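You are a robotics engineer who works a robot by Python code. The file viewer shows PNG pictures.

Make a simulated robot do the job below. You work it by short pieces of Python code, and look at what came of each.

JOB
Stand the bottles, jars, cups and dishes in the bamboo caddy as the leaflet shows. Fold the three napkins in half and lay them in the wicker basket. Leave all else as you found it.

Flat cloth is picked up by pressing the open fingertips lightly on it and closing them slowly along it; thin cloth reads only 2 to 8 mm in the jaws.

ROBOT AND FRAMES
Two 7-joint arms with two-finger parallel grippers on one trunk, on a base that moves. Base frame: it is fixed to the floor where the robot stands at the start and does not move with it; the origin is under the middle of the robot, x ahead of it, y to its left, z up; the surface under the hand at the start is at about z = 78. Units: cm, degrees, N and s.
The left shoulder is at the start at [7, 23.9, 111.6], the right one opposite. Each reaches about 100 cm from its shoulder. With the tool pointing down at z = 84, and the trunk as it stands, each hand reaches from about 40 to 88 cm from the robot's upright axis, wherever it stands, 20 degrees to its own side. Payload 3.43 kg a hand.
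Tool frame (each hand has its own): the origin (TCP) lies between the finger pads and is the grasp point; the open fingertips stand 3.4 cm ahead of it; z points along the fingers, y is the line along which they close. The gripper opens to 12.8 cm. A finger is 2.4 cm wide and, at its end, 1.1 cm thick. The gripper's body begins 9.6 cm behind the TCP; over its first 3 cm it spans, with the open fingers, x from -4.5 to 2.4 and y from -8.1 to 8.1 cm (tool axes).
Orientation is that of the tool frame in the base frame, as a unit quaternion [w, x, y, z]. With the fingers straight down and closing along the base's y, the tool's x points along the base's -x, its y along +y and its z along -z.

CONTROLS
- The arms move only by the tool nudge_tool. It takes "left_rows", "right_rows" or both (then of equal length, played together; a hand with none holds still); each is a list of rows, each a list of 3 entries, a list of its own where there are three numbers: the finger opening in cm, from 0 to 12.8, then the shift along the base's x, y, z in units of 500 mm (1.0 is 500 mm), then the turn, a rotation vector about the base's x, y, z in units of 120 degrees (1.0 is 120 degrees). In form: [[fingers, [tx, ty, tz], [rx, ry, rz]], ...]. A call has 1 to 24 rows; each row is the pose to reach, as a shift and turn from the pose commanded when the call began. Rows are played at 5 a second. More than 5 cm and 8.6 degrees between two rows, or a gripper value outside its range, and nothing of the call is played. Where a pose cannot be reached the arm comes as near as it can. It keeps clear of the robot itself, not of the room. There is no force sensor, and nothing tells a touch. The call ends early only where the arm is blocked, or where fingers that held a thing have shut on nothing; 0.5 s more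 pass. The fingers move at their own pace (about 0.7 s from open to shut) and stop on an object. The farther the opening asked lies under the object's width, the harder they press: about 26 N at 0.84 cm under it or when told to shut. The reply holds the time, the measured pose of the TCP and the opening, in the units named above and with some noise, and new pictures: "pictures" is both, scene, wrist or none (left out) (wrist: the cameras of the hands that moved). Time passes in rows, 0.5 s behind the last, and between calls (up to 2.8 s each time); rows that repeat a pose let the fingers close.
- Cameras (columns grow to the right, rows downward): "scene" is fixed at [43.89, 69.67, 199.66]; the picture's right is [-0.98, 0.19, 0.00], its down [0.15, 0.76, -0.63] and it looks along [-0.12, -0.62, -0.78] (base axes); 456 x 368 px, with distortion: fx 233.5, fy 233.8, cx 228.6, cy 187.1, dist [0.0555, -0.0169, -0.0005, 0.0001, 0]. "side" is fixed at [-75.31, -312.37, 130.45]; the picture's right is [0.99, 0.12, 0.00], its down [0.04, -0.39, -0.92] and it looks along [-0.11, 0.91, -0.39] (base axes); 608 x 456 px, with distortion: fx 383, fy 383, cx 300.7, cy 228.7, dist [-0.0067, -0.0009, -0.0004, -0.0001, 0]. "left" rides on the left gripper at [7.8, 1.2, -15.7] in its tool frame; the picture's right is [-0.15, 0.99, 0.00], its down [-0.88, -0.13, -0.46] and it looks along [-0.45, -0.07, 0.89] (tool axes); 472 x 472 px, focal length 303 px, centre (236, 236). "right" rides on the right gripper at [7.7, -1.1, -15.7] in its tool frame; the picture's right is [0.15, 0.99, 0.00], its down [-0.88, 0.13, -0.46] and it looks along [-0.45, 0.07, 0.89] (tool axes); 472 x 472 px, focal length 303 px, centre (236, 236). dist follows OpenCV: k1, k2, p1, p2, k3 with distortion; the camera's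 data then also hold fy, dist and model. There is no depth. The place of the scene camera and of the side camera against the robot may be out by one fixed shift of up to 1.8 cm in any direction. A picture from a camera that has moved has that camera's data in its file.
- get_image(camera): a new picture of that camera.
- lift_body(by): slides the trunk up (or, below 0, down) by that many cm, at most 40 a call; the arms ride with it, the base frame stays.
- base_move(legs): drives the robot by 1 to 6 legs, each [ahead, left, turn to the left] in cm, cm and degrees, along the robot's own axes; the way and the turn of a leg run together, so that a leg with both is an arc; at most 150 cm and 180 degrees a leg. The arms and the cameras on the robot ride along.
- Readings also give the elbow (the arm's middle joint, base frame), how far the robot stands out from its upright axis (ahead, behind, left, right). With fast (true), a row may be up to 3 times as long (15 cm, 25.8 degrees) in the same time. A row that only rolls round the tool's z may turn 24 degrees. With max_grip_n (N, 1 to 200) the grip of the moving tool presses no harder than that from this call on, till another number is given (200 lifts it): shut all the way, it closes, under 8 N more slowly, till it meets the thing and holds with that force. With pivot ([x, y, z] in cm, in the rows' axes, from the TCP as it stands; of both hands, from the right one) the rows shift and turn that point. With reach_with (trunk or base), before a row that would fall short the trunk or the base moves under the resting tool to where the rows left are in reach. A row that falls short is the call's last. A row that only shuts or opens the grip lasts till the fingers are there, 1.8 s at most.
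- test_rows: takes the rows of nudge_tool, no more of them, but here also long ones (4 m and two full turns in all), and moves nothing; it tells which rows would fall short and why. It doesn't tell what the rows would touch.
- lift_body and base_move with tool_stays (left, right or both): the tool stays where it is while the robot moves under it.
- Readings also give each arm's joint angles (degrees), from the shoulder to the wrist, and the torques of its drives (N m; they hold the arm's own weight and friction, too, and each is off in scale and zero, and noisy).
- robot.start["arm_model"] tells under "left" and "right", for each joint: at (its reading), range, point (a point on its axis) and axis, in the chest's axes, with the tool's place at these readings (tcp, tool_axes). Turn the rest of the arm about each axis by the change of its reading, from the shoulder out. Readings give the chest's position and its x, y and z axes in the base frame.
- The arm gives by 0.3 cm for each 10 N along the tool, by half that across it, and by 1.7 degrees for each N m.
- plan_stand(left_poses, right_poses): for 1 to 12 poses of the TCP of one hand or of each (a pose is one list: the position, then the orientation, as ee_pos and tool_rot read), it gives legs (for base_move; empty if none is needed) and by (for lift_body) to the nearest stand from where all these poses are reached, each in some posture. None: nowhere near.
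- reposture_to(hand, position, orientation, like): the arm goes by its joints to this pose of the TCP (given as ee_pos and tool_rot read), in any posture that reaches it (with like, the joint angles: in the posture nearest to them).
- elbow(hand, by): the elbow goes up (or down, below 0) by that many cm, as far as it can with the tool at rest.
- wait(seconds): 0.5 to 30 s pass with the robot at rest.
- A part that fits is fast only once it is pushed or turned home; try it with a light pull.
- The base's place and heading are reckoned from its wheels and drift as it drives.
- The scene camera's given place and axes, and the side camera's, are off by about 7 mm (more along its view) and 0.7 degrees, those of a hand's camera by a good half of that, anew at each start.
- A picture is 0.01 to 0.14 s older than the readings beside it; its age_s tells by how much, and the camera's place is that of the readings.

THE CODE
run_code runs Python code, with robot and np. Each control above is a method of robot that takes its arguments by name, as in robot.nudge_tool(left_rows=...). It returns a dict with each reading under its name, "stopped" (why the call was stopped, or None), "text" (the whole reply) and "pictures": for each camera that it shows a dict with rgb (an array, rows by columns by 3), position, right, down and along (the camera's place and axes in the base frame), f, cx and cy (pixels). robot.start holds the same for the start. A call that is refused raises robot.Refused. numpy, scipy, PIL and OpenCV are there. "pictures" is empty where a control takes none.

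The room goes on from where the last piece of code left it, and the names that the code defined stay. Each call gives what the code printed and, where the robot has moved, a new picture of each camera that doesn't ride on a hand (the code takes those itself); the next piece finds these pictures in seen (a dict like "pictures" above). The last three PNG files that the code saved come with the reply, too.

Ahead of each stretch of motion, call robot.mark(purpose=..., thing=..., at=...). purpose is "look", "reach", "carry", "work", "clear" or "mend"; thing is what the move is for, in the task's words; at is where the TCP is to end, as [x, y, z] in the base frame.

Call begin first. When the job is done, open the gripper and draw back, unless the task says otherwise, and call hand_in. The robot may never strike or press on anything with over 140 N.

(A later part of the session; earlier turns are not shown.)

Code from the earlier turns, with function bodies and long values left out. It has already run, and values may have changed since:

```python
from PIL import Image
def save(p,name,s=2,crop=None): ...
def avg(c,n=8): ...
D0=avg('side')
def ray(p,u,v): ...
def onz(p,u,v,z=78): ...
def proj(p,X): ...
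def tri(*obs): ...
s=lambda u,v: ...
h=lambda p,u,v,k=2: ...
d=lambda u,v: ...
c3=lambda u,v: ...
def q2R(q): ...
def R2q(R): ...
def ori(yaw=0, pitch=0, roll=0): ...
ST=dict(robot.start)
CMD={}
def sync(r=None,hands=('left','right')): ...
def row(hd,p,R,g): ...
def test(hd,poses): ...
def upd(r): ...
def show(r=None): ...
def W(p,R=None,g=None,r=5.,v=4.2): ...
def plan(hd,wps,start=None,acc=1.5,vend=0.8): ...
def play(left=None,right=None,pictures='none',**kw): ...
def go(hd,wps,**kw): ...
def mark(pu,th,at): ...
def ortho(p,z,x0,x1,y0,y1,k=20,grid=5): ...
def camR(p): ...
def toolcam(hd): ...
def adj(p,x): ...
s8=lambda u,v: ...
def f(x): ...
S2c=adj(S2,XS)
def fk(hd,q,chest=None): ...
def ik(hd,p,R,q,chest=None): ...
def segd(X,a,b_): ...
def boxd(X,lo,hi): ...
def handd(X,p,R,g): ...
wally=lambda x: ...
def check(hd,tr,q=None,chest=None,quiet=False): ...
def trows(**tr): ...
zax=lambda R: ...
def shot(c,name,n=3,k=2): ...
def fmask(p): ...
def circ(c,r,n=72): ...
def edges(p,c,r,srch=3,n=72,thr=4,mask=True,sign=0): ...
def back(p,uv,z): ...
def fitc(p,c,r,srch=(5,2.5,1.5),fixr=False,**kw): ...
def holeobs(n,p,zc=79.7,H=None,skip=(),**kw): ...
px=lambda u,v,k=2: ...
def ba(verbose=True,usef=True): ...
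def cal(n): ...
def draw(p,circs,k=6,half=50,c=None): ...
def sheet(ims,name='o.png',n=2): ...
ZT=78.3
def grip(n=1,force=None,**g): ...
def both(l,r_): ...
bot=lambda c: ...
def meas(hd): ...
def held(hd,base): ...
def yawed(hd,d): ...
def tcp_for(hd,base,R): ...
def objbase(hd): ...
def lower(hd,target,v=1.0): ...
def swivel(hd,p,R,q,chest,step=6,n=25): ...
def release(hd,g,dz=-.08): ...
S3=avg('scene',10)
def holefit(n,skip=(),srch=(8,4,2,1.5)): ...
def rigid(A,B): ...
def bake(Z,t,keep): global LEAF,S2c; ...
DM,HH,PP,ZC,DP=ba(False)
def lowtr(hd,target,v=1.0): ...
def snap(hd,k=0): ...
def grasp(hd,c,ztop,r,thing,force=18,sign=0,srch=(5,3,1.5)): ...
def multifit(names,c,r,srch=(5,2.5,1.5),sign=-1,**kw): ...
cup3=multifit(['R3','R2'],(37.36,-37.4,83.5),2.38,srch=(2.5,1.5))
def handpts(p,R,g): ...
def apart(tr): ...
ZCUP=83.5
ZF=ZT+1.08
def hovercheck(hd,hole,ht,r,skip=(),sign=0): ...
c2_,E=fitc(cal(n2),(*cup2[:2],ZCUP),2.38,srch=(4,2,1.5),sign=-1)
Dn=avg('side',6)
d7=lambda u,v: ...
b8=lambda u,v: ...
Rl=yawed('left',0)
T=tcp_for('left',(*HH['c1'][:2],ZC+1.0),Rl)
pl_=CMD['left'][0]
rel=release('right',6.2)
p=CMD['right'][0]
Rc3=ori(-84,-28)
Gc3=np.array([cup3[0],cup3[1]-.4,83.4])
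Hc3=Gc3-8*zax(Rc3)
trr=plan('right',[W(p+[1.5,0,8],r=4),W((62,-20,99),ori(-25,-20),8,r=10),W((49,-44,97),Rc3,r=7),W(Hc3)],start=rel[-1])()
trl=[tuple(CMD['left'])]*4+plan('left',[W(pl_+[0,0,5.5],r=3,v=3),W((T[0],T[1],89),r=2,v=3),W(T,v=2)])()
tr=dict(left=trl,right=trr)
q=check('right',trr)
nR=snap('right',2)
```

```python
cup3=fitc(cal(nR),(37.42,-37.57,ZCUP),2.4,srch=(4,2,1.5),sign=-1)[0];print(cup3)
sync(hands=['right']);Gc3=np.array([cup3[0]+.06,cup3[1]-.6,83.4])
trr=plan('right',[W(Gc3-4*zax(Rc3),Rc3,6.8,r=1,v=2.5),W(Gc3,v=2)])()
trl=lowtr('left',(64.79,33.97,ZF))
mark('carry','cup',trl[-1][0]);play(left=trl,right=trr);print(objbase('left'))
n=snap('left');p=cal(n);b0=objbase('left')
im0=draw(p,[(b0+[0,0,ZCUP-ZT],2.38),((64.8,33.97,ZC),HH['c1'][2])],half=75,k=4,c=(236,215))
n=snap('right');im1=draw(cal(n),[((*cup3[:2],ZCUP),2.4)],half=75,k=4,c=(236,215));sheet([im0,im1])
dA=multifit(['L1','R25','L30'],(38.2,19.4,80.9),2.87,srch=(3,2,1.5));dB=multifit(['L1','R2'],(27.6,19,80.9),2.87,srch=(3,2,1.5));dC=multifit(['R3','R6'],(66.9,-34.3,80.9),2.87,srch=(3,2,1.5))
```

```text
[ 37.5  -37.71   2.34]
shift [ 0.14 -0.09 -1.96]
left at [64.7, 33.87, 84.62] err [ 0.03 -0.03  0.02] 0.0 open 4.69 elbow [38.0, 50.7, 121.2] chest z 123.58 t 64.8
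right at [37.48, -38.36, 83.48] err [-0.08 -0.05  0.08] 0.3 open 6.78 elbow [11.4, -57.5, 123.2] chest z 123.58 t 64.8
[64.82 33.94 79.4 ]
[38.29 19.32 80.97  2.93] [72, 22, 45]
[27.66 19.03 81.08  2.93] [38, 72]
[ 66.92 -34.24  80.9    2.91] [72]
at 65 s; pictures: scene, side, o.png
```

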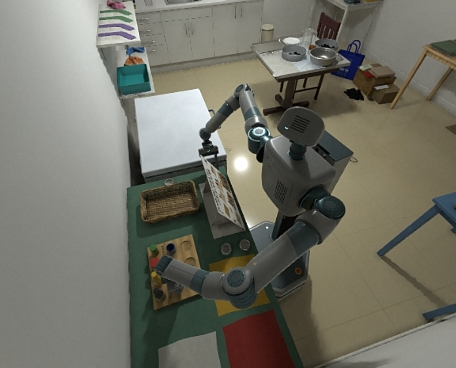

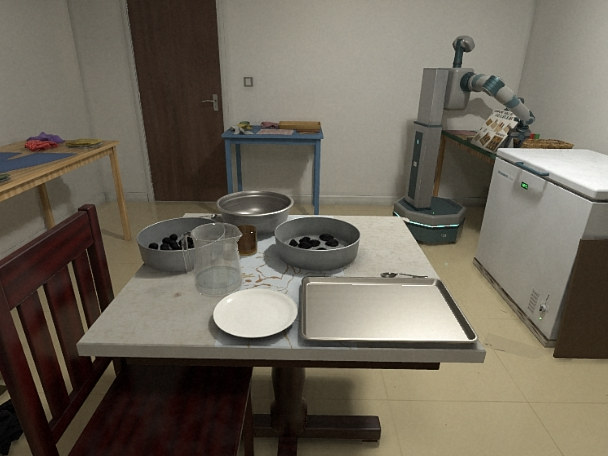

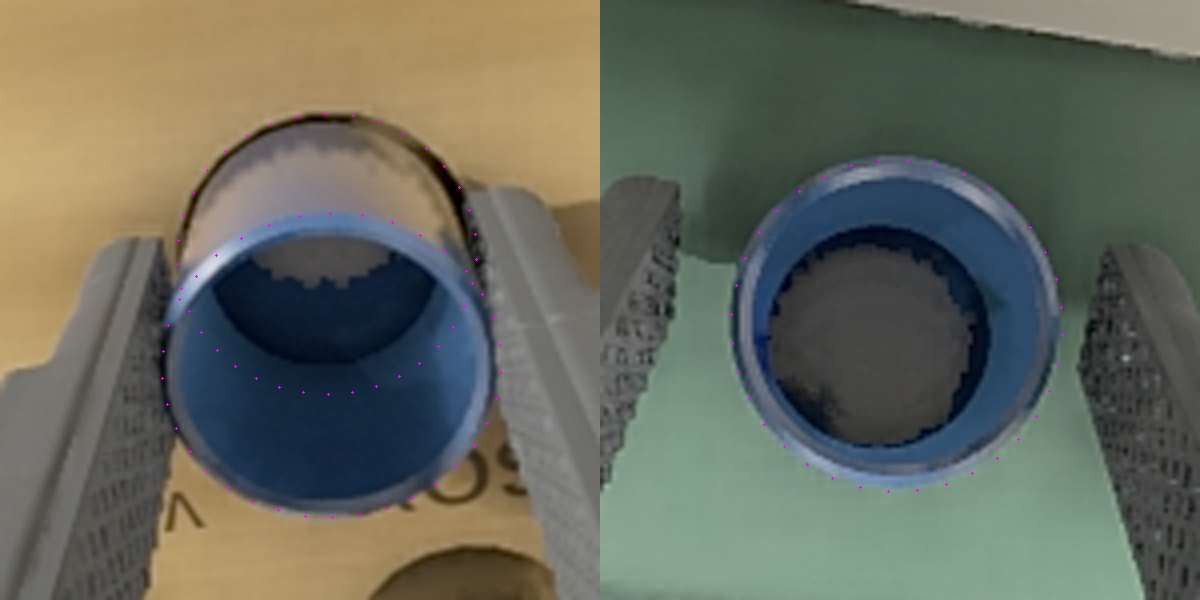

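```python
rel=release('left',6.3);pr_,Rr_,_=CMD['right']
mark('work','cup',pr_);play(left=rel+[rel[-1]]*2,right=[(pr_,Rr_,0)]*4,max_grip_n=15)
n=snap('right');cc,E=fitc(cal(n),(*cup3[:2],ZCUP),2.36,srch=(4,2,1.5),sign=0);print(cc,len(E),ST['right_opening'])
sheet([draw(cal(n),[((*cc[:2],ZCUP),2.37)],half=75,k=4,c=(236,215))],n=1)
held('right',(*cc[:2],ZT));sync(hands=['right']);CMD['right'][2]=0
Rr=yawed('right',0);T=tcp_for('right',(*(HH['c2'][:2]+[.08,-.05]),ZC+1.0),Rr);p=CMD['right'][0]
RdA=ori(-83,0);GdA=np.array([*dA[:2],82.8]);pl_=CMD['left'][0]
trl=plan('left',[W(pl_+[-1,0,8],r=3),W((48,29,95),ori(-60),8,r=8),W(GdA+[0,3,10],RdA,r=4),W(GdA+[0,0,5],v=2.5)])()
trr=plan('right',[W(p+[0,-3.5,8],r=4),W((56,-40,97),r=9),W((66,-15,97),r=10),W((T[0],T[1]-2,94),r=4),W(T+[0,0,2],r=1,v=2.5),W(T,v=2)])()
tr=dict(left=trl,right=trr);q=check('left',trl);check('left',plan('left',[W(GdA)],start=trl[-1])(),q);check('right',trr);apart(tr);trows(**tr)
```

```text
left at [64.7, 33.91, 84.49] err [ 0.03  0.01 -0.03] 0.6 open 6.28 elbow [37.9, 50.7, 121.0] chest z 123.58 t 66.7
right at [37.55, -38.3, 83.46] err [-0.01  0.01  0.06] 0.3 open 4.71 elbow [11.5, -57.5, 123.2] chest z 123.58 t 66.7
[ 37.44 -37.71   2.16] 42 4.71
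in hand [-1.87 -0.05  4.85]
left 17 rows; leaflet-hand 2.7 leaflet-arm 4.4 wall-elbow 18.3 ikerr 0.01 q [  93.   14. -115.  125.   78.  -68.   12.] elbow [ 38.  51. 124.]
left 3 rows; leaflet-hand 2.6 leaflet-arm 2.3 wall-elbow 25.4 ikerr 0.00 q [  88.   13. -118.  122.   72.  -67.   12.] elbow [ 38.  50. 121.]
right 26 rows; leaflet-hand 4.7 leaflet-arm 6.7 wall-elbow 95.7 ikerr 0.00 q [  81.   25. -100.   82.  -84.   49.  -26.] elbow [ 56. -18. 116.]
hands apart min 11.5 at row 21
every row is in reach
at 67 s; pictures: scene, side, o.png
```

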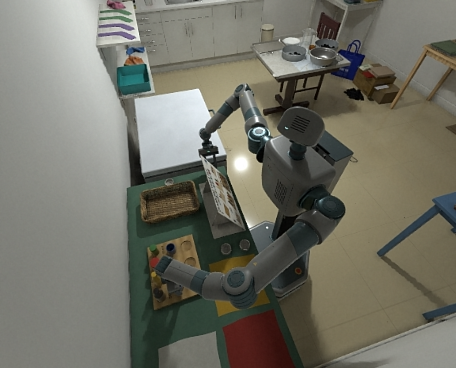

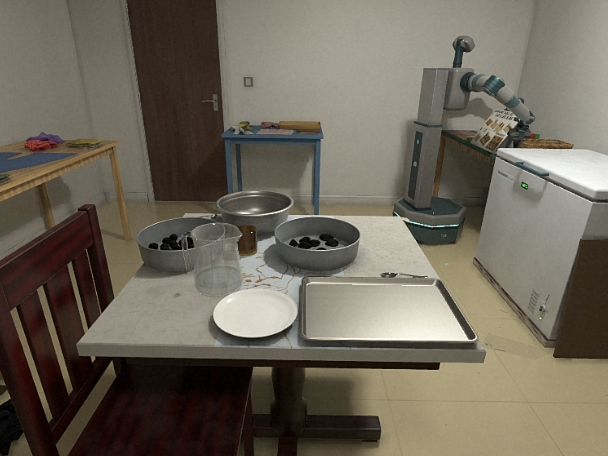

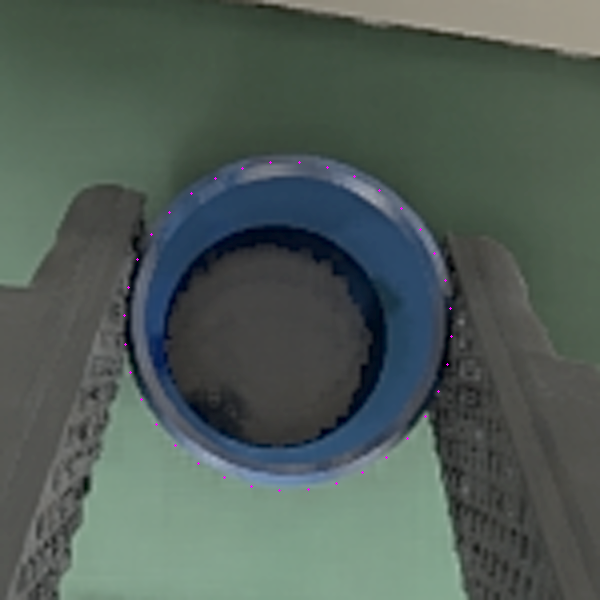

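```python
held('right',(37.47,-37.63,ZT));T=tcp_for('right',(*(HH['c2'][:2]+[.08,-.05]),ZC+1.0),Rr)
RdA=ori(-83,6);GdA=np.array([dA[0],dA[1]+.25,82.85])
trl=plan('left',[W(pl_+[-1,0,8],r=3),W((48,29,95),ori(-60,4),8,r=8),W(GdA+[0,3,10],RdA,r=4),W(GdA-5*zax(RdA),v=2.5)])()
trr=plan('right',[W(p+[0,-3.5,8],r=4,v=4.6),W((56,-39,96),r=9,v=4.6),W((65,-15,96),r=10,v=4.6),W((T[0],T[1]-2,94),r=4,v=4.6),W(T+[0,0,2],r=1,v=2.5),W(T,v=2)])(24)
print(max(np.linalg.norm(a[0]-b_[0]) for a,b_ in zip(trr,trr[1:])))
tr=dict(left=trl,right=trr);q=check('left',trl);check('right',trr);apart(tr)
mark('carry','cup',T);play(**tr)
tg=hovercheck('right','c2',ZCUP-ZT,2.37,skip=('soy','vin','ses','chi','c3','c1'),sign=1)
nL=snap('left',2)
```

```text
in hand [-1.8  -0.01  4.88]
4.456906610911937
left 17 rows; leaflet-hand 5.2 leaflet-arm 7.1 wall-elbow 16.8 ikerr 0.01 q [  92.   20. -115.  127.   75.  -64.   10.] elbow [ 36.  54. 124.]
right 24 rows; leaflet-hand 4.7 leaflet-arm 6.9 wall-elbow 95.7 ikerr 0.00 q [  81.   25. -101.   82.  -84.   49.  -26.] elbow [ 56. -18. 117.]
hands apart min 11.7 at row 20
left at [38.23, 20.14, 87.8] err [ 0.    0.05 -0.02] 0.5 open 8.0 elbow [36.2, 54.0, 123.7] chest z 123.63 t 72.6
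right at [66.16, 23.41, 86.37] err [ 0.02  0.05 -0.05] 0.5 open 4.71 elbow [56.2, -18.3, 117.1] chest z 123.63 t 72.6
  R38 d1 [ 0.06 -0.12] 72
  R38 d2 [ 0.05 -0.11] 38
base [66.06 24.12 81.22] top [66.04 24.11  2.25] 32 hole [65.98 24.08  2.58] holes seen off [ 0.05 -0.11]
to shift [-0.01 -0.15]
at 73 s; pictures: scene, side, R38.png, o.png, L39.png
```

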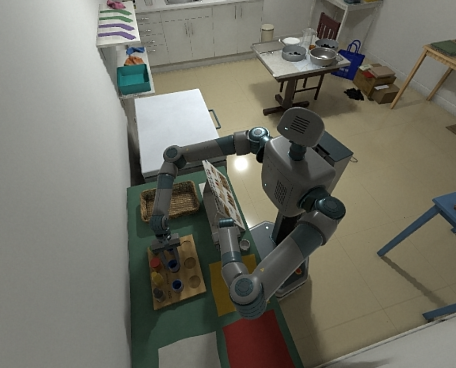

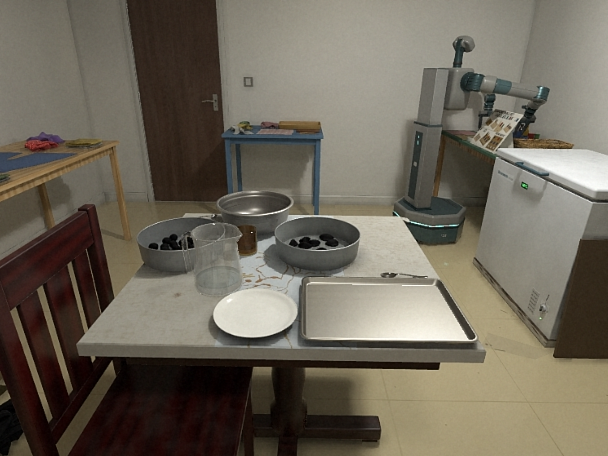

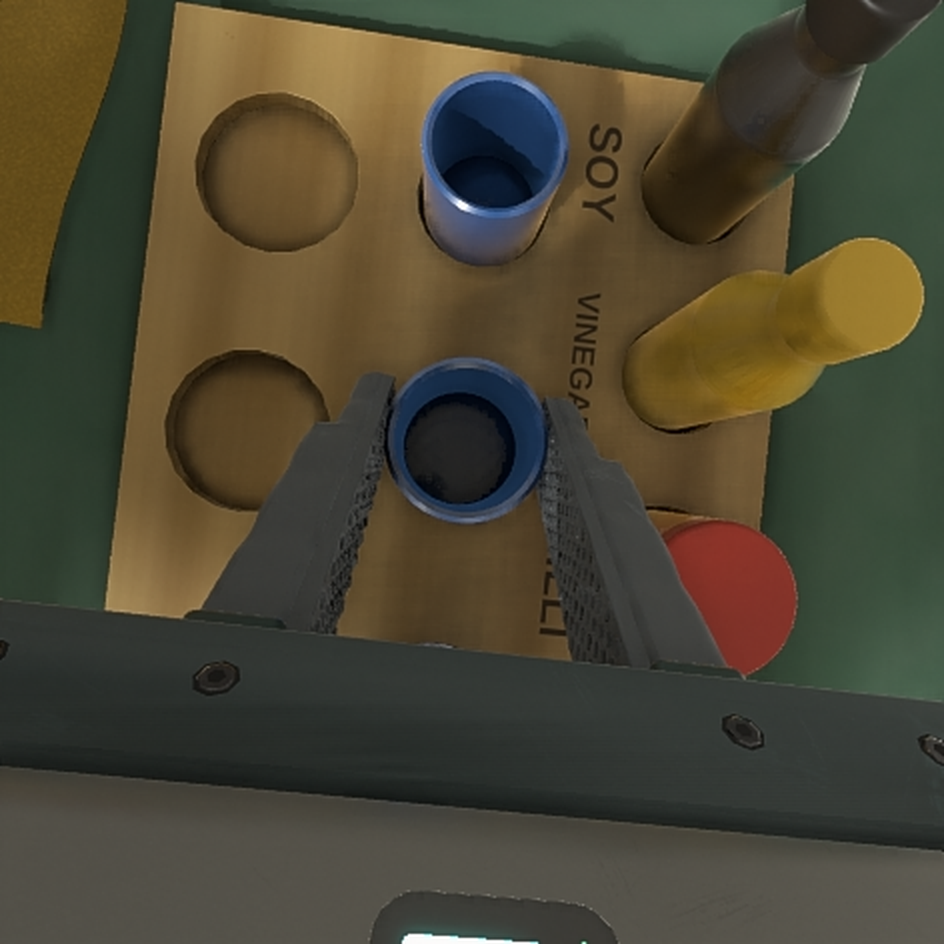

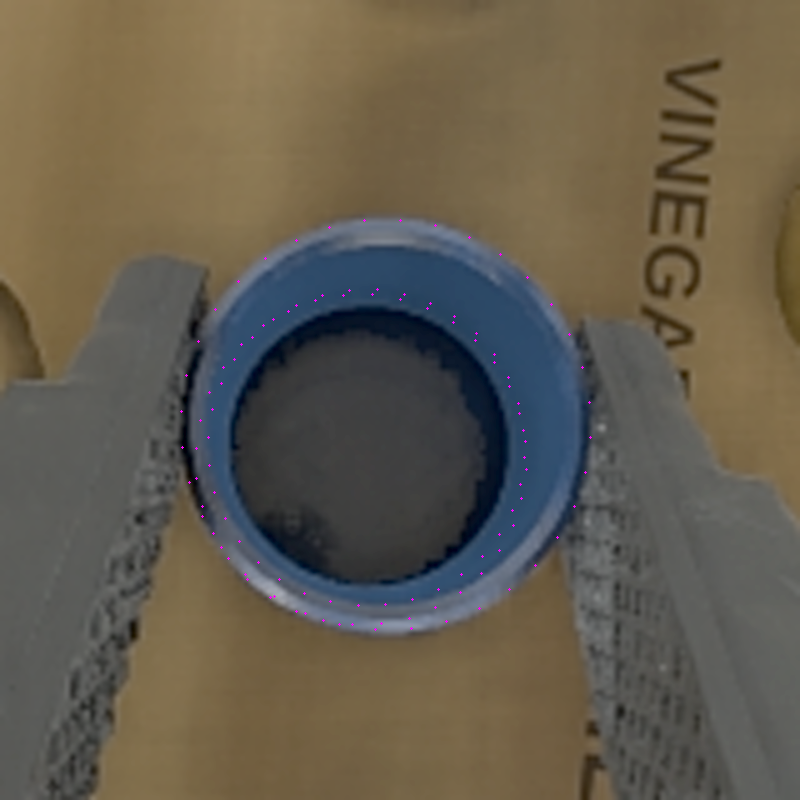

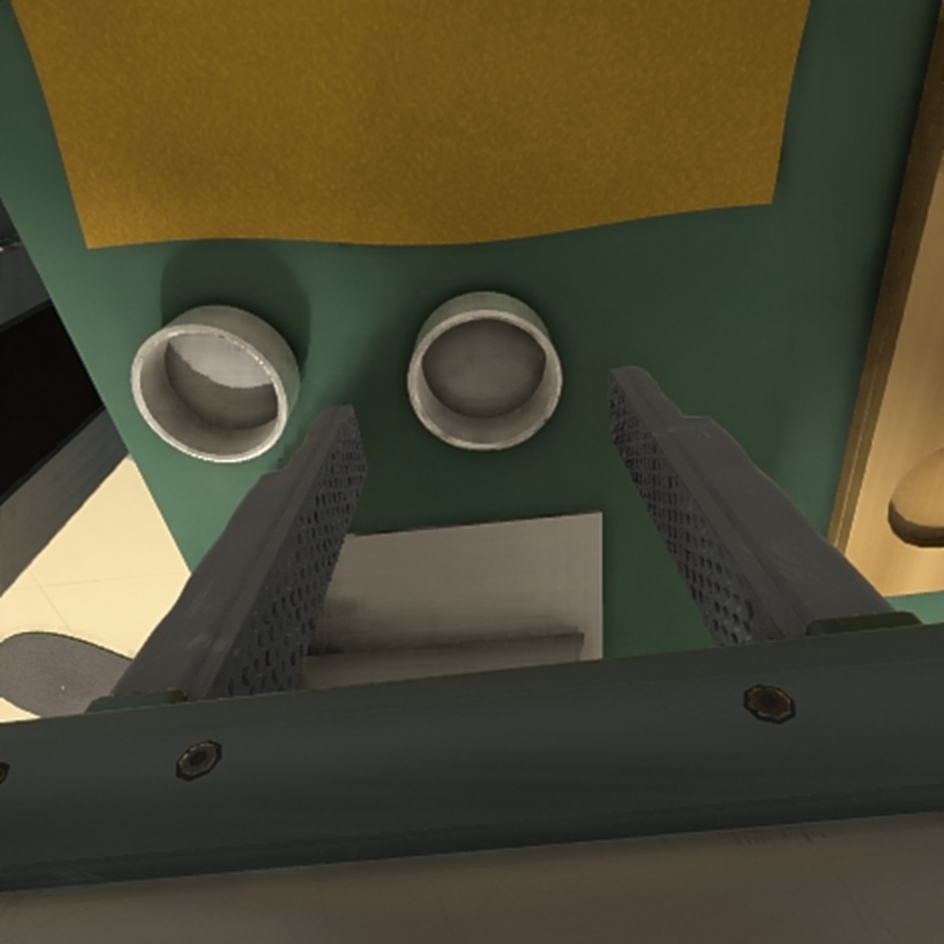

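```python
dA=multifit(['L30',nL],dA[:3],2.92,srch=(3,2,1.5));dB=multifit(['L1','R2',nL],dB[:3],2.92,srch=(3,2,1.5));ZD=81.0
a=fitc(cal(nL),(*dA[:2],ZD),2.92,sign=-1,srch=(3,1.5))[0];print(a)
sync(hands=['left']);GdA=np.array([a[0],a[1]+.25,82.85])
trl=plan('left',[W(GdA,RdA,7.8,v=2)])()
trr=lowtr('right',tg)
mark('carry','cup',trr[-1][0]);play(left=trl,right=trr);print(objbase('right'))
n=snap('right');p=cal(n);b0=objbase('right')
im0=draw(p,[(b0+[0,0,ZCUP-ZT],2.38),((*tg[:2],ZC),HH['c2'][2])],half=75,k=4,c=(236,215))
n=snap('left');im1=draw(cal(n),[((*a[:2],ZD),2.92)],half=75,k=4,c=(236,195));sheet([im0,im1])
```

```text
[38.35 19.33 81.22  2.88] [45, 72]
[27.68 19.03 81.07  2.92] [38, 72, 35]
[38.36 19.23  2.92]
shift [-0.01 -0.15 -1.84]
left at [38.37, 19.34, 82.82] err [ 0.01 -0.14 -0.03] 0.0 open 7.7 elbow [36.6, 52.9, 119.5] chest z 123.63 t 73.8
right at [66.17, 23.24, 84.51] err [ 0.02 -0.02 -0.02] 0.0 open 4.71 elbow [56.0, -18.2, 116.0] chest z 123.63 t 73.8
[66.07 23.95 79.36]
at 74 s; pictures: scene, side, o.png
```

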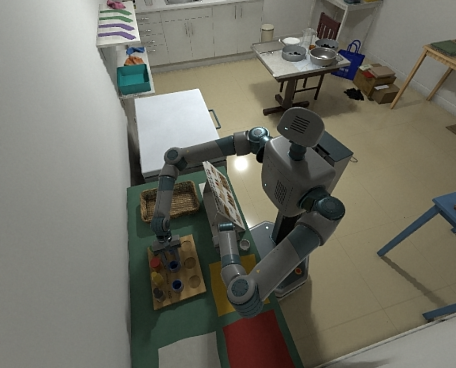

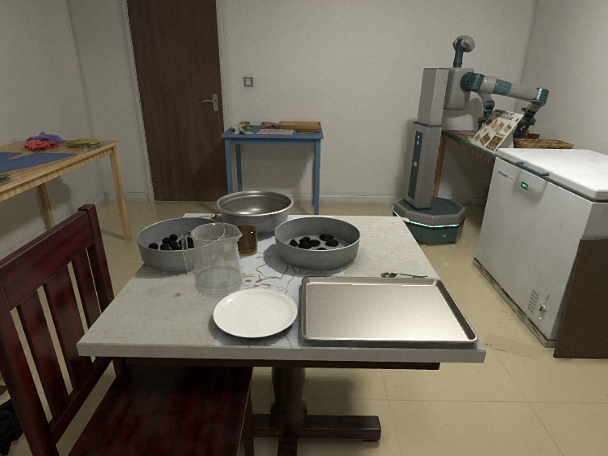

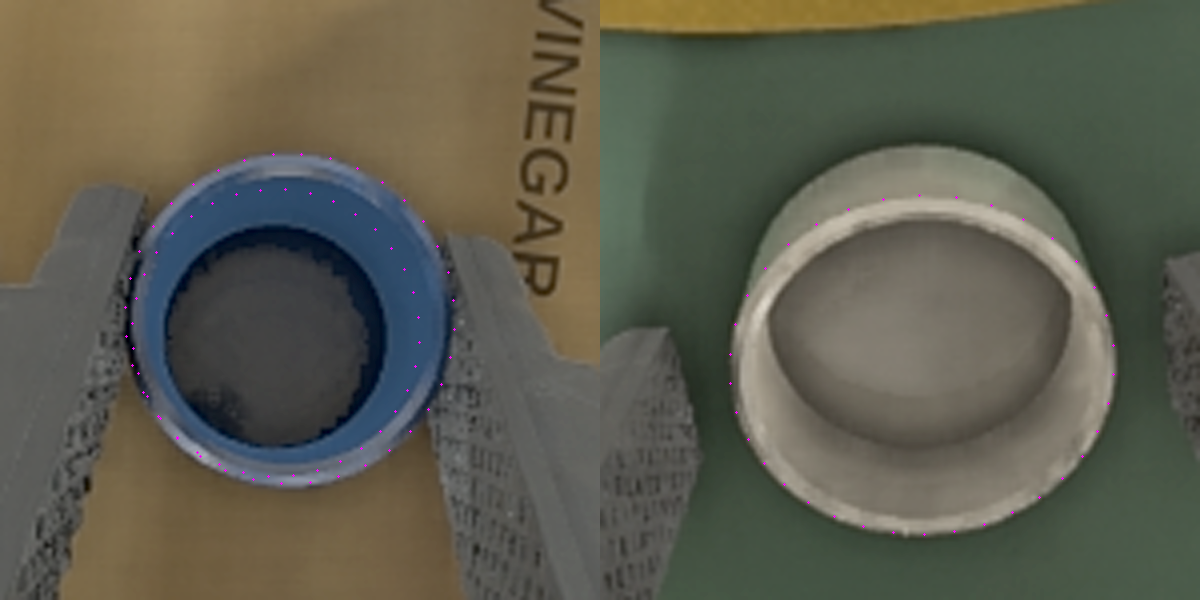

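```python
rel=release('right',6.0);pl_,Rl_,_=CMD['left']
mark('work','dish',pl_);play(right=rel+[rel[-1]]*2,left=[(pl_,Rl_,0)]*4,max_grip_n=15)
n=snap('left');cc,E=fitc(cal(n),(*a[:2],ZD),2.92,srch=(3,2,1.5),sign=-1);print(cc,len(E),ST['left_opening'])
sheet([draw(cal(n),[((*cc[:2],ZD),2.92),((*cc[:2],ZT),2.92)],half=75,k=4,c=(236,195))],n=1)
held('left',(*cc[:2],ZT));sync(hands=['left']);CMD['left'][2]=0
Rl=yawed('left',55);T=tcp_for('left',(*(HH['d2'][:2]+[.08,-.03]),ZC+.9),Rl);pl_=CMD['left'][0]
RdC=ori(-84,-6);GdC=np.array([dC[0],dC[1]-.25,82.85]);p=CMD['right'][0]
trr=plan('right',[W(p+[0,-2.5,8],r=4),W((66,0,96),g=8,r=10),W(GdC+[0,1,12],RdC,r=5),W(GdC-5*zax(RdC),v=2.5)])()
trl=[tuple(CMD['left'])]*4+plan('left',[W(pl_+[0,.5,5],r=3,v=3),W((49,23,88.5),yawed('left',15),r=5),W((T[0],T[1],87.5),Rl,r=1.5),W(T,v=2)])()
tr=dict(left=trl,right=trr);check('left',trl);check('right',trr);apart(tr);trows(**tr)
```

```text
left at [38.39, 19.42, 82.8] err [ 0.03 -0.06 -0.05] 0.1 open 5.69 elbow [36.5, 53.0, 119.5] chest z 123.63 t 75.9
right at [66.2, 23.2, 84.47] err [ 0.05 -0.06  0.02] 0.2 open 6.01 elbow [56.0, -18.2, 115.9] chest z 123.63 t 75.9
[38.39 19.23  2.92] 45 5.69
in hand [ 0.29 -0.03  4.49]
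left 15 rows; leaflet-hand 4.8 leaflet-arm 4.8 wall-elbow 21.0 ikerr 0.00 q [  88.   14. -111.   92.   83.  -64.   35.] elbow [ 38.  50. 121.]
right 19 rows; leaflet-hand 15.2 leaflet-arm 6.7 wall-elbow 96.2 ikerr 0.01 q [  88.   77. -107.   90.  -85.   69.  -68.] elbow [ 38. -51. 122.]
hands apart min 11.7 at row 1
every row is in reach
at 76 s; pictures: scene, side, o.png
```

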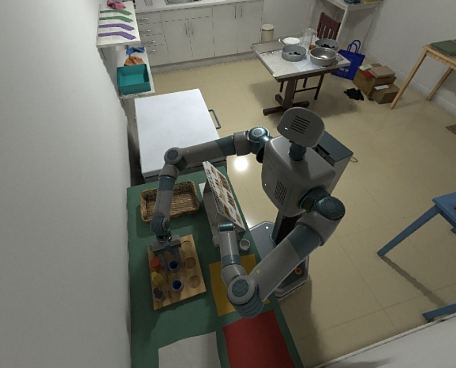

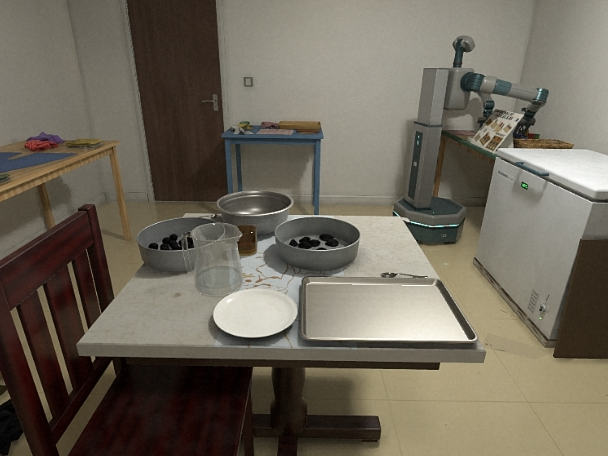

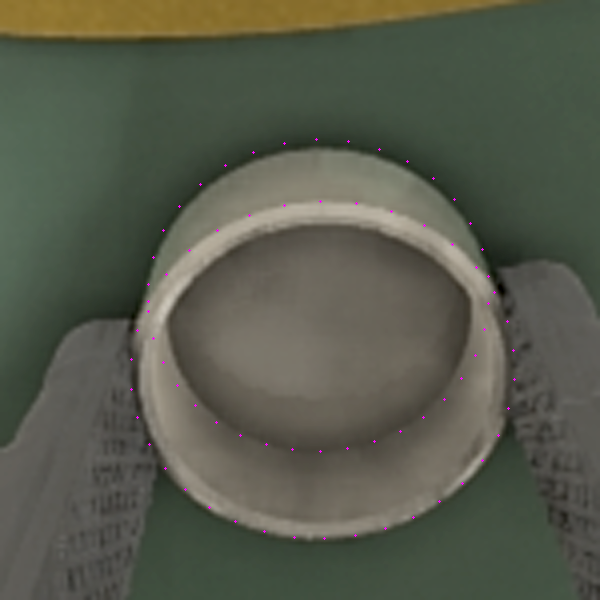

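```python
mark('carry','dish',T);play(**tr)
tg=hovercheck('left','d2',ZD-ZT,2.9,skip=('soy','vin','ses','chi','c3','c1','c2'),sign=-1)
nR=snap('right',2)
```

```text
left at [58.0, 23.02, 85.65] err [ 0.02 -0.11 -0.01] 0.3 open 5.69 elbow [38.0, 50.7, 121.5] chest z 123.6 t 80.3
right at [66.89, -35.13, 87.83] err [-0.09 -0.13  0.01] 0.2 open 7.92 elbow [37.2, -50.7, 122.0] chest z 123.6 t 80.3
  L43 d1 [ 0.11 -0.  ] 72
base [58.16 22.91 81.15] top [58.02 22.93  2.92] 43 hole [58.05 23.05  3.08] holes seen off [ 0.11 -0.  ]
to shift [0.14 0.12]
at 80 s; pictures: scene, side, L43.png, o.png, R44.png
```

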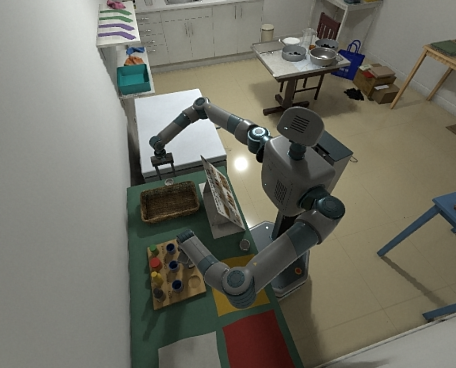

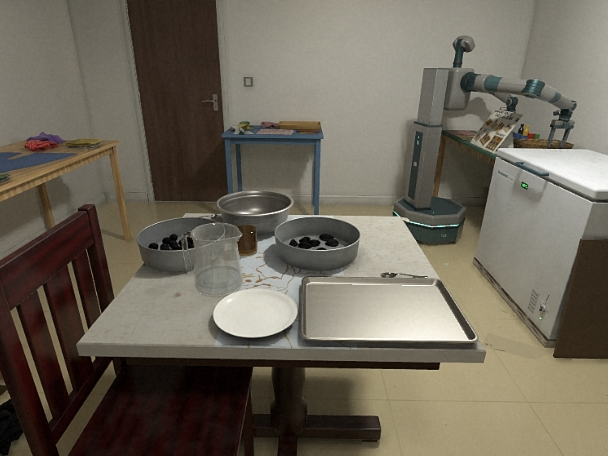

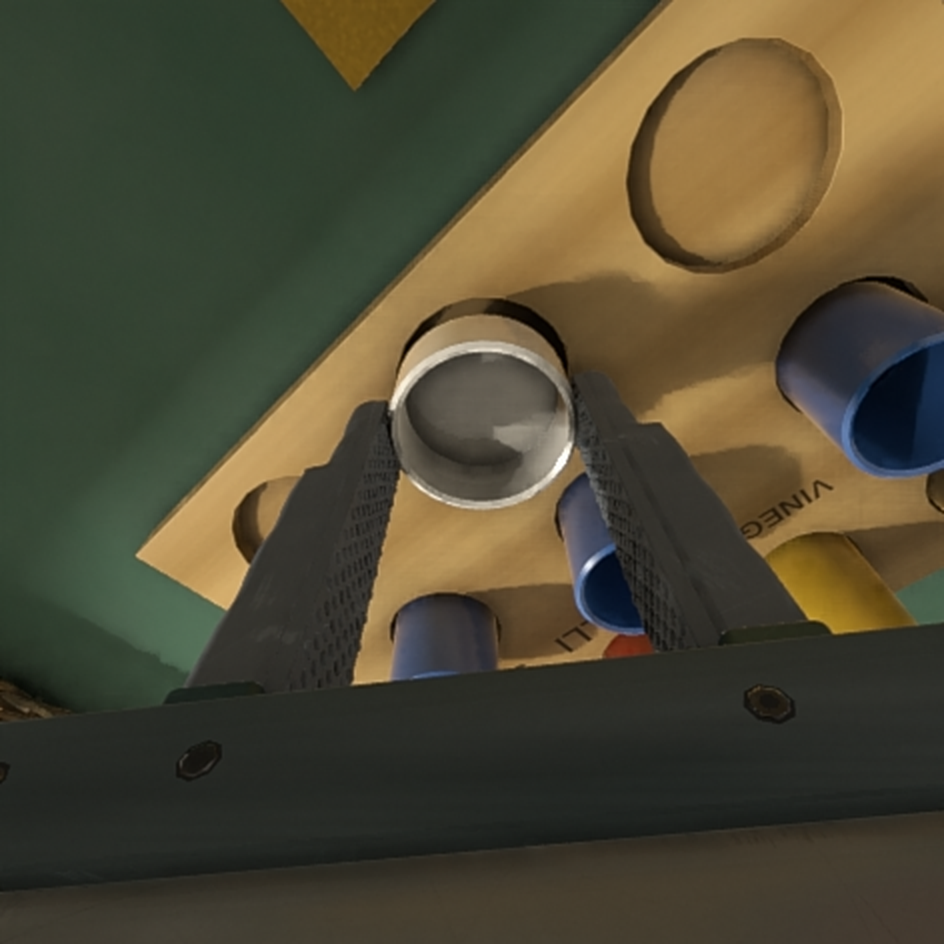

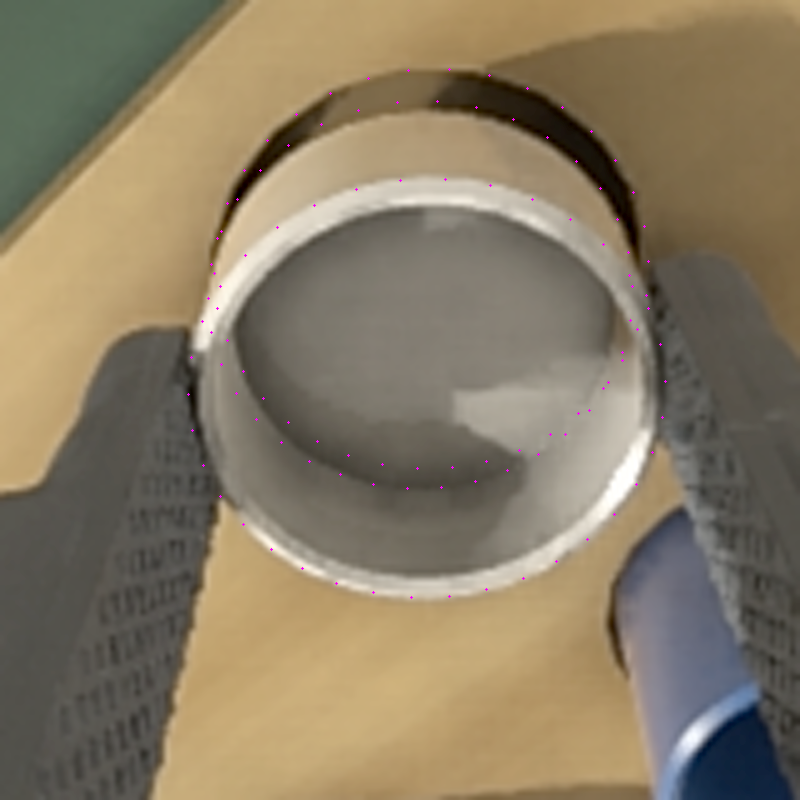

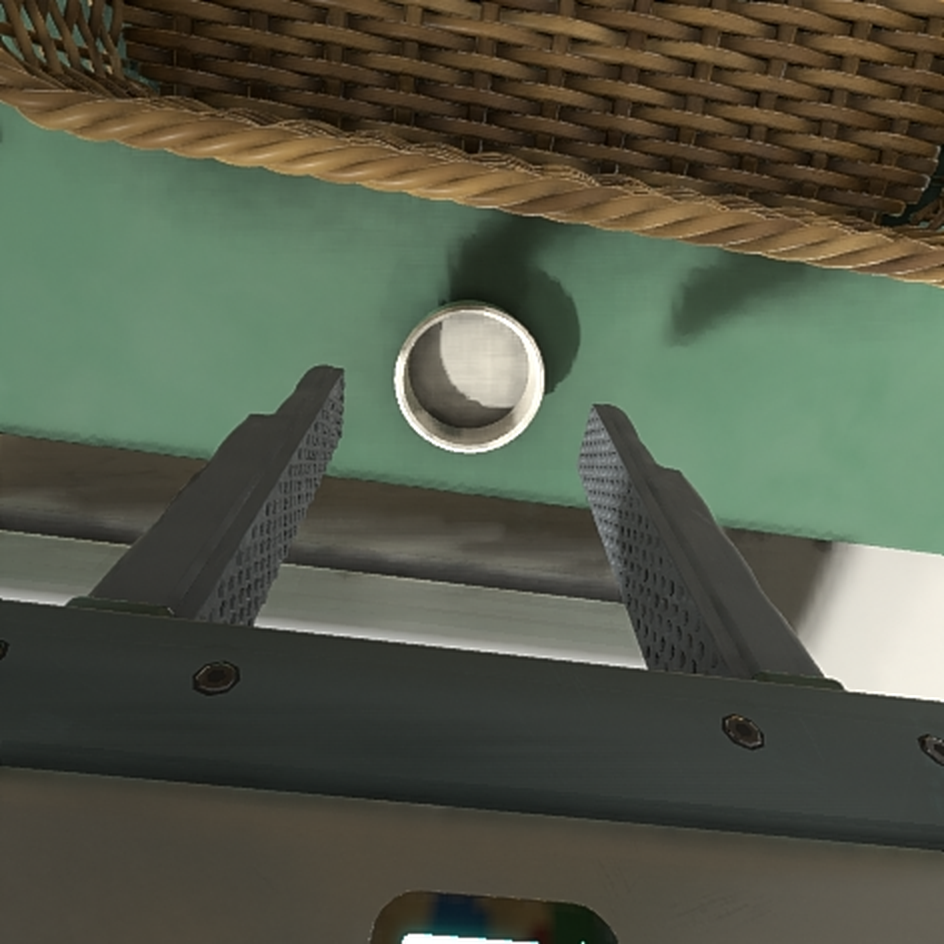

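```python
tg=np.r_[objbase('left')[:2]+[.09,.14],ZF]
a=fitc(cal(nR),(*dC[:2],81.05),2.9,sign=-1,srch=(4,2,1.5))[0];print(a)
sync(hands=['right']);GdC=np.array([a[0]+.03,a[1]-.22,82.85])
trr=plan('right',[W(GdC,RdC,7.8,v=2)])()
trl=lowtr('left',tg)
mark('carry','dish',trl[-1][0]);play(left=trl,right=trr);print(objbase('left'))
n=snap('left');p=cal(n);b0=objbase('left')
im0=draw(p,[(b0+[0,0,ZD-ZT],2.9),((*(HH['d2'][:2]+[.11,0]),ZC),HH['d2'][2])],half=75,k=4,c=(236,195))
n=snap('right');im1=draw(cal(n),[((*a[:2],81.05),2.9)],half=75,k=4,c=(236,195));sheet([im0,im1])
```

```text
[ 66.91 -34.26   2.91]
shift [ 0.09  0.14 -1.77]
left at [58.07, 23.14, 83.84] err [-0.02 -0.02 -0.04] 0.0 open 5.69 elbow [38.0, 50.5, 120.3] chest z 123.54 t 82.1
right at [67.0, -34.46, 82.82] err [ 0.06  0.02 -0.03] 0.2 open 7.92 elbow [38.8, -49.5, 121.0] chest z 123.54 t 82.1
[58.23 23.03 79.34]
at 82 s; pictures: scene, side, o.png
```

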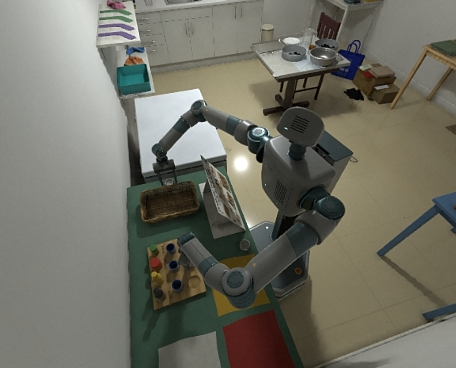

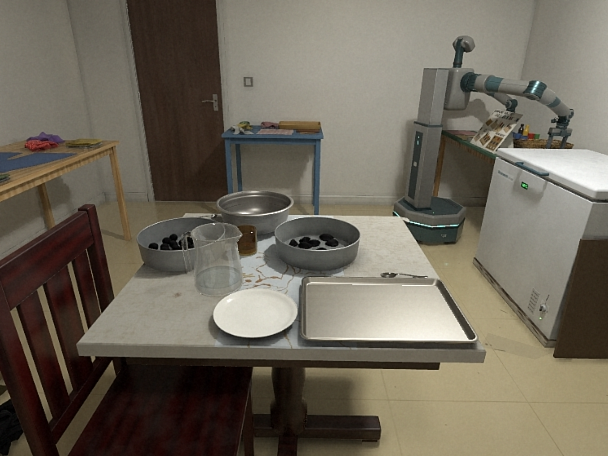

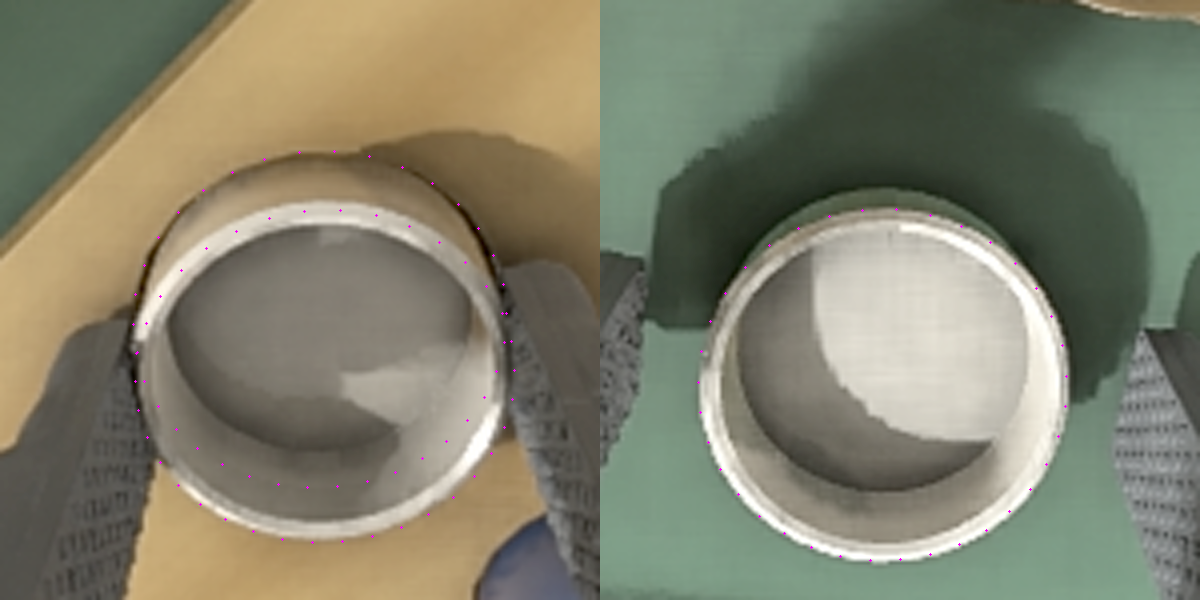

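```python
rel=release('left',7.2,dz=-.04);pr_,Rr_,_=CMD['right']
mark('work','dish',pr_);play(left=rel+[rel[-1]]*2,right=[(pr_,Rr_,0)]*4,max_grip_n=15)
n=snap('right');cc,E=fitc(cal(n),(*a[:2],81.05),2.9,srch=(3,2,1.5),sign=-1);print(cc,len(E),ST['right_opening'])
held('right',(*cc[:2],ZT));sync(hands=['right']);CMD['right'][2]=0
Rr=yawed('right',-50);T=tcp_for('right',(*(HH['d3'][:2]+[.08,-.08]),ZC+.9),Rr);p=CMD['right'][0]
GdB=np.array([dB[0]+.05,dB[1]+.15,82.85]);pl_=CMD['left'][0]
trl=plan('left',[W(pl_+[-.5,0,7],r=3),W((42,24,93),ori(-70,6),8,r=8),W(GdB-8*zax(RdA),RdA,r=3),W(GdB,g=7.8,v=2.2)])()
trr=plan('right',[W(p+[0,0,10.5],r=3),W((62,-6,93.5),yawed('right',-30),r=8),W((T[0],T[1],90),Rr,r=3),W(T,v=2)])()
tr=dict(left=trl,right=trr);check('left',trl);check('right',trr);apart(tr);trows(**tr)
```

```text
left at [58.1, 23.14, 83.84] err [ 0.01 -0.02  0.  ] 0.3 open 7.18 elbow [38.0, 50.4, 120.3] chest z 123.54 t 84.3
right at [67.05, -34.49, 82.89] err [ 0.11 -0.01  0.04] 0.3 open 5.7 elbow [38.9, -49.5, 121.0] chest z 123.54 t 84.3
[ 66.99 -34.38   2.92] 47 5.7
in hand [-0.38 -0.04  4.58]
left 15 rows; leaflet-hand 6.1 leaflet-arm 9.3 wall-elbow 18.3 ikerr 0.19 q [  83.   18. -121.  140.   56.  -70.   29.] elbow [ 36.  53. 117.]
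right 17 rows; leaflet-hand 10.2 leaflet-arm 8.4 wall-elbow 98.9 ikerr 0.00 q [  85.   30. -105.  104. -104.   70.   49.] elbow [ 56. -21. 119.]
hands apart min 13.6 at row 16
every row is in reach
at 84 s; pictures: scene, side
```

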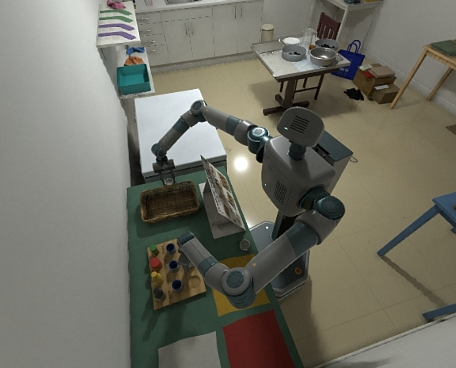

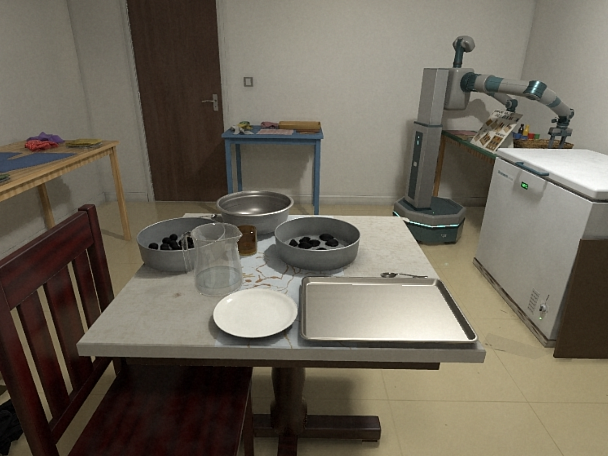

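```python
mark('carry','dish',T);play(**tr)
tg=hovercheck('right','d3',81.05-ZT,2.9,skip=('soy','vin','ses','chi','c3','c1','c2','d2'),sign=-1)
nL=snap('left');a=fitc(cal(nL),(*dB[:2],ZD),2.9,sign=-1,srch=(4,2,1.5))[0];print(a,ST['left_ee_pos'])
Image.fromarray(draw(cal(nL),[((*a[:2],ZD),2.9)],half=100,k=3,c=(236,195))).save('b.png')
```

```text
left at [27.68, 19.28, 82.9] err [-0.05  0.1   0.05] 0.2 open 7.88 elbow [36.4, 52.5, 116.6] chest z 123.53 t 88.8
right at [59.38, 13.02, 85.77] err [0.01 0.08 0.02] 0.5 open 5.7 elbow [56.0, -21.4, 118.8] chest z 123.53 t 88.8
base [59.39 13.13 81.18] top [59.37 13.2   2.92] 40 hole [59.34 13.14  3.08] holes seen off [0. 0.]
to shift [-0.03 -0.06]
[27.83 18.9   2.92] [27.68, 19.28, 82.9]
at 89 s; pictures: scene, side, R48.png, o.png, b.png
```

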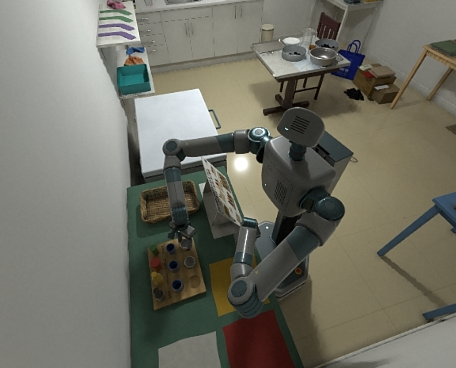

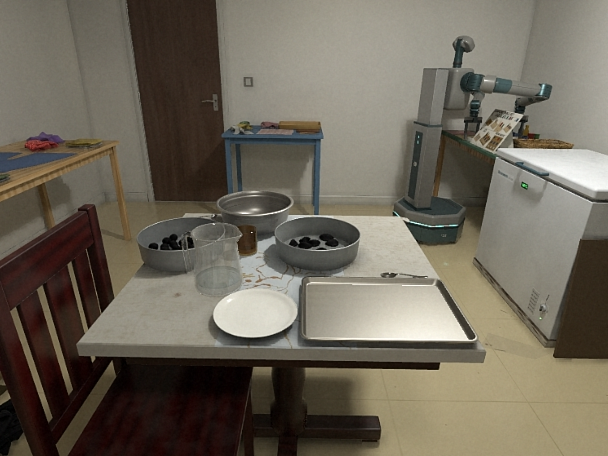

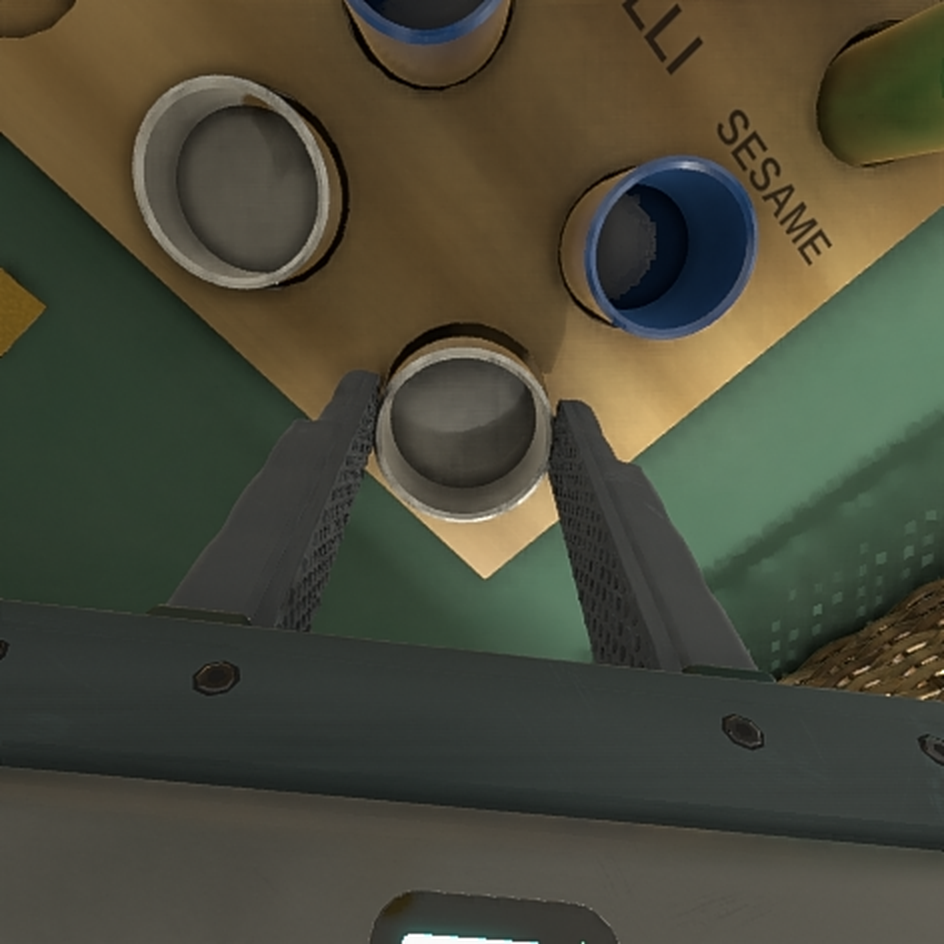

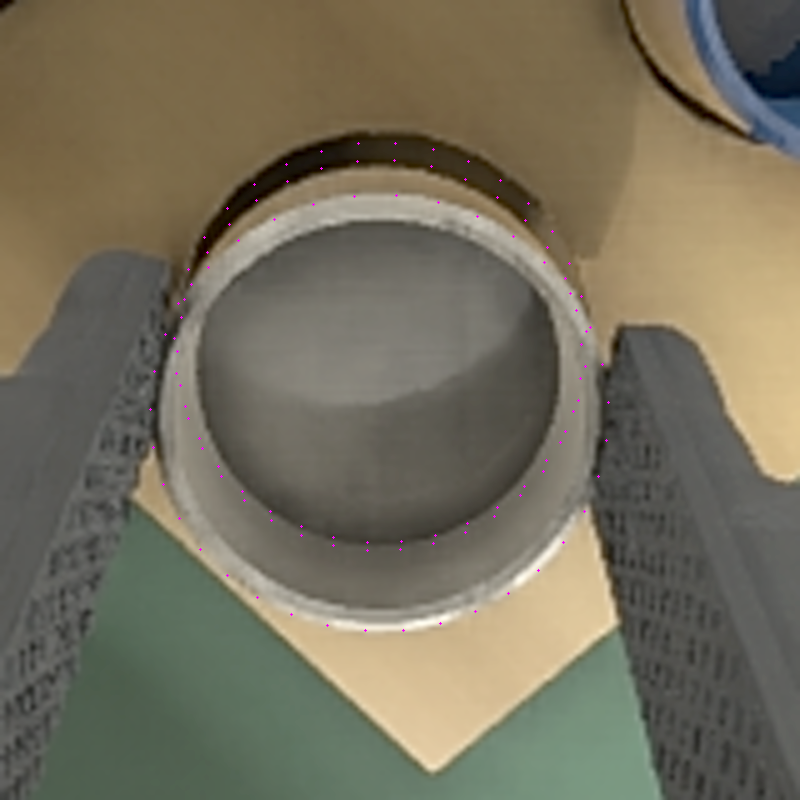

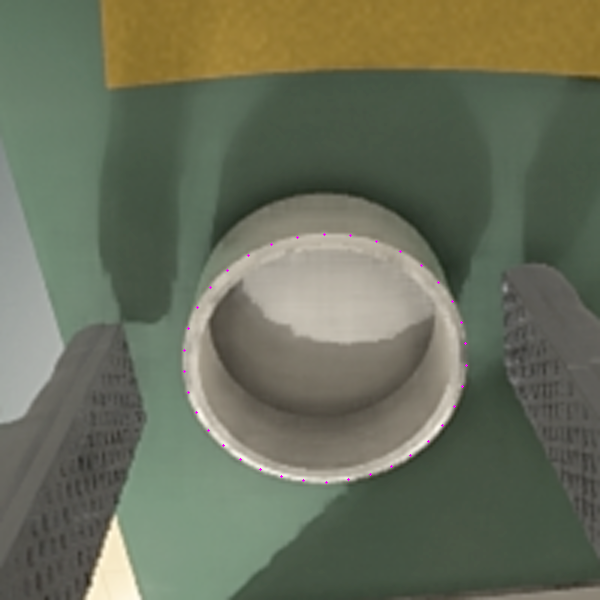

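```python
p=cal('R48');off=onz(*h(p,485.5,578.5),ZC)[:2]-PP['cadB'][:2];print('corner off',off)
off2=onz(p,156+385/5,135+131/5-.4,ZC)[:2]-onz(p,156+385/5,135+142/5-.4,ZC)[:2];print(off2)
off=(off+off2)/2;tg=np.r_[objbase('right')[:2]+HH['d3'][:2]+off-[59.35,13.17],ZF]
trr=lowtr('right',tg);pl_,Rl_,_=CMD['left']
mark('carry','dish',trr[-1][0]);play(right=trr,left=[(pl_,Rl_,0)]*(len(trr)+3),max_grip_n=15);print(objbase('right'))
n=snap('right');p=cal(n);b0=objbase('right')
im0=draw(p,[(b0+[0,0,81.05-ZT],2.9),((*(HH['d3'][:2]+off),ZC),HH['d3'][2])],half=75,k=4,c=(236,205))
n=snap('left');cc,E=fitc(cal(n),(*a[:2],81.05),2.9,srch=(3,2,1.5),sign=-1);print(cc,len(E),ST['left_opening'])
sheet([im0,draw(cal(n),[((*cc[:2],81.05),2.9)],half=75,k=4,c=(236,195))])
```

```text
corner off [0.1  0.13]
[0.09 0.12]
shift [ 0.09  0.09 -1.8 ]
left at [27.67, 19.28, 82.91] err [-0.06  0.1   0.06] 0.3 open 5.73 elbow [36.3, 52.6, 116.6] chest z 123.54 t 90.1
right at [59.36, 13.1, 83.91] err [-0.11 -0.01 -0.06] 0.0 open 5.7 elbow [55.9, -21.1, 117.7] chest z 123.54 t 90.1
[59.37 13.21 79.32]
[27.69 18.91  2.91] 45 5.73
at 90 s; pictures: scene, side, o.png
```

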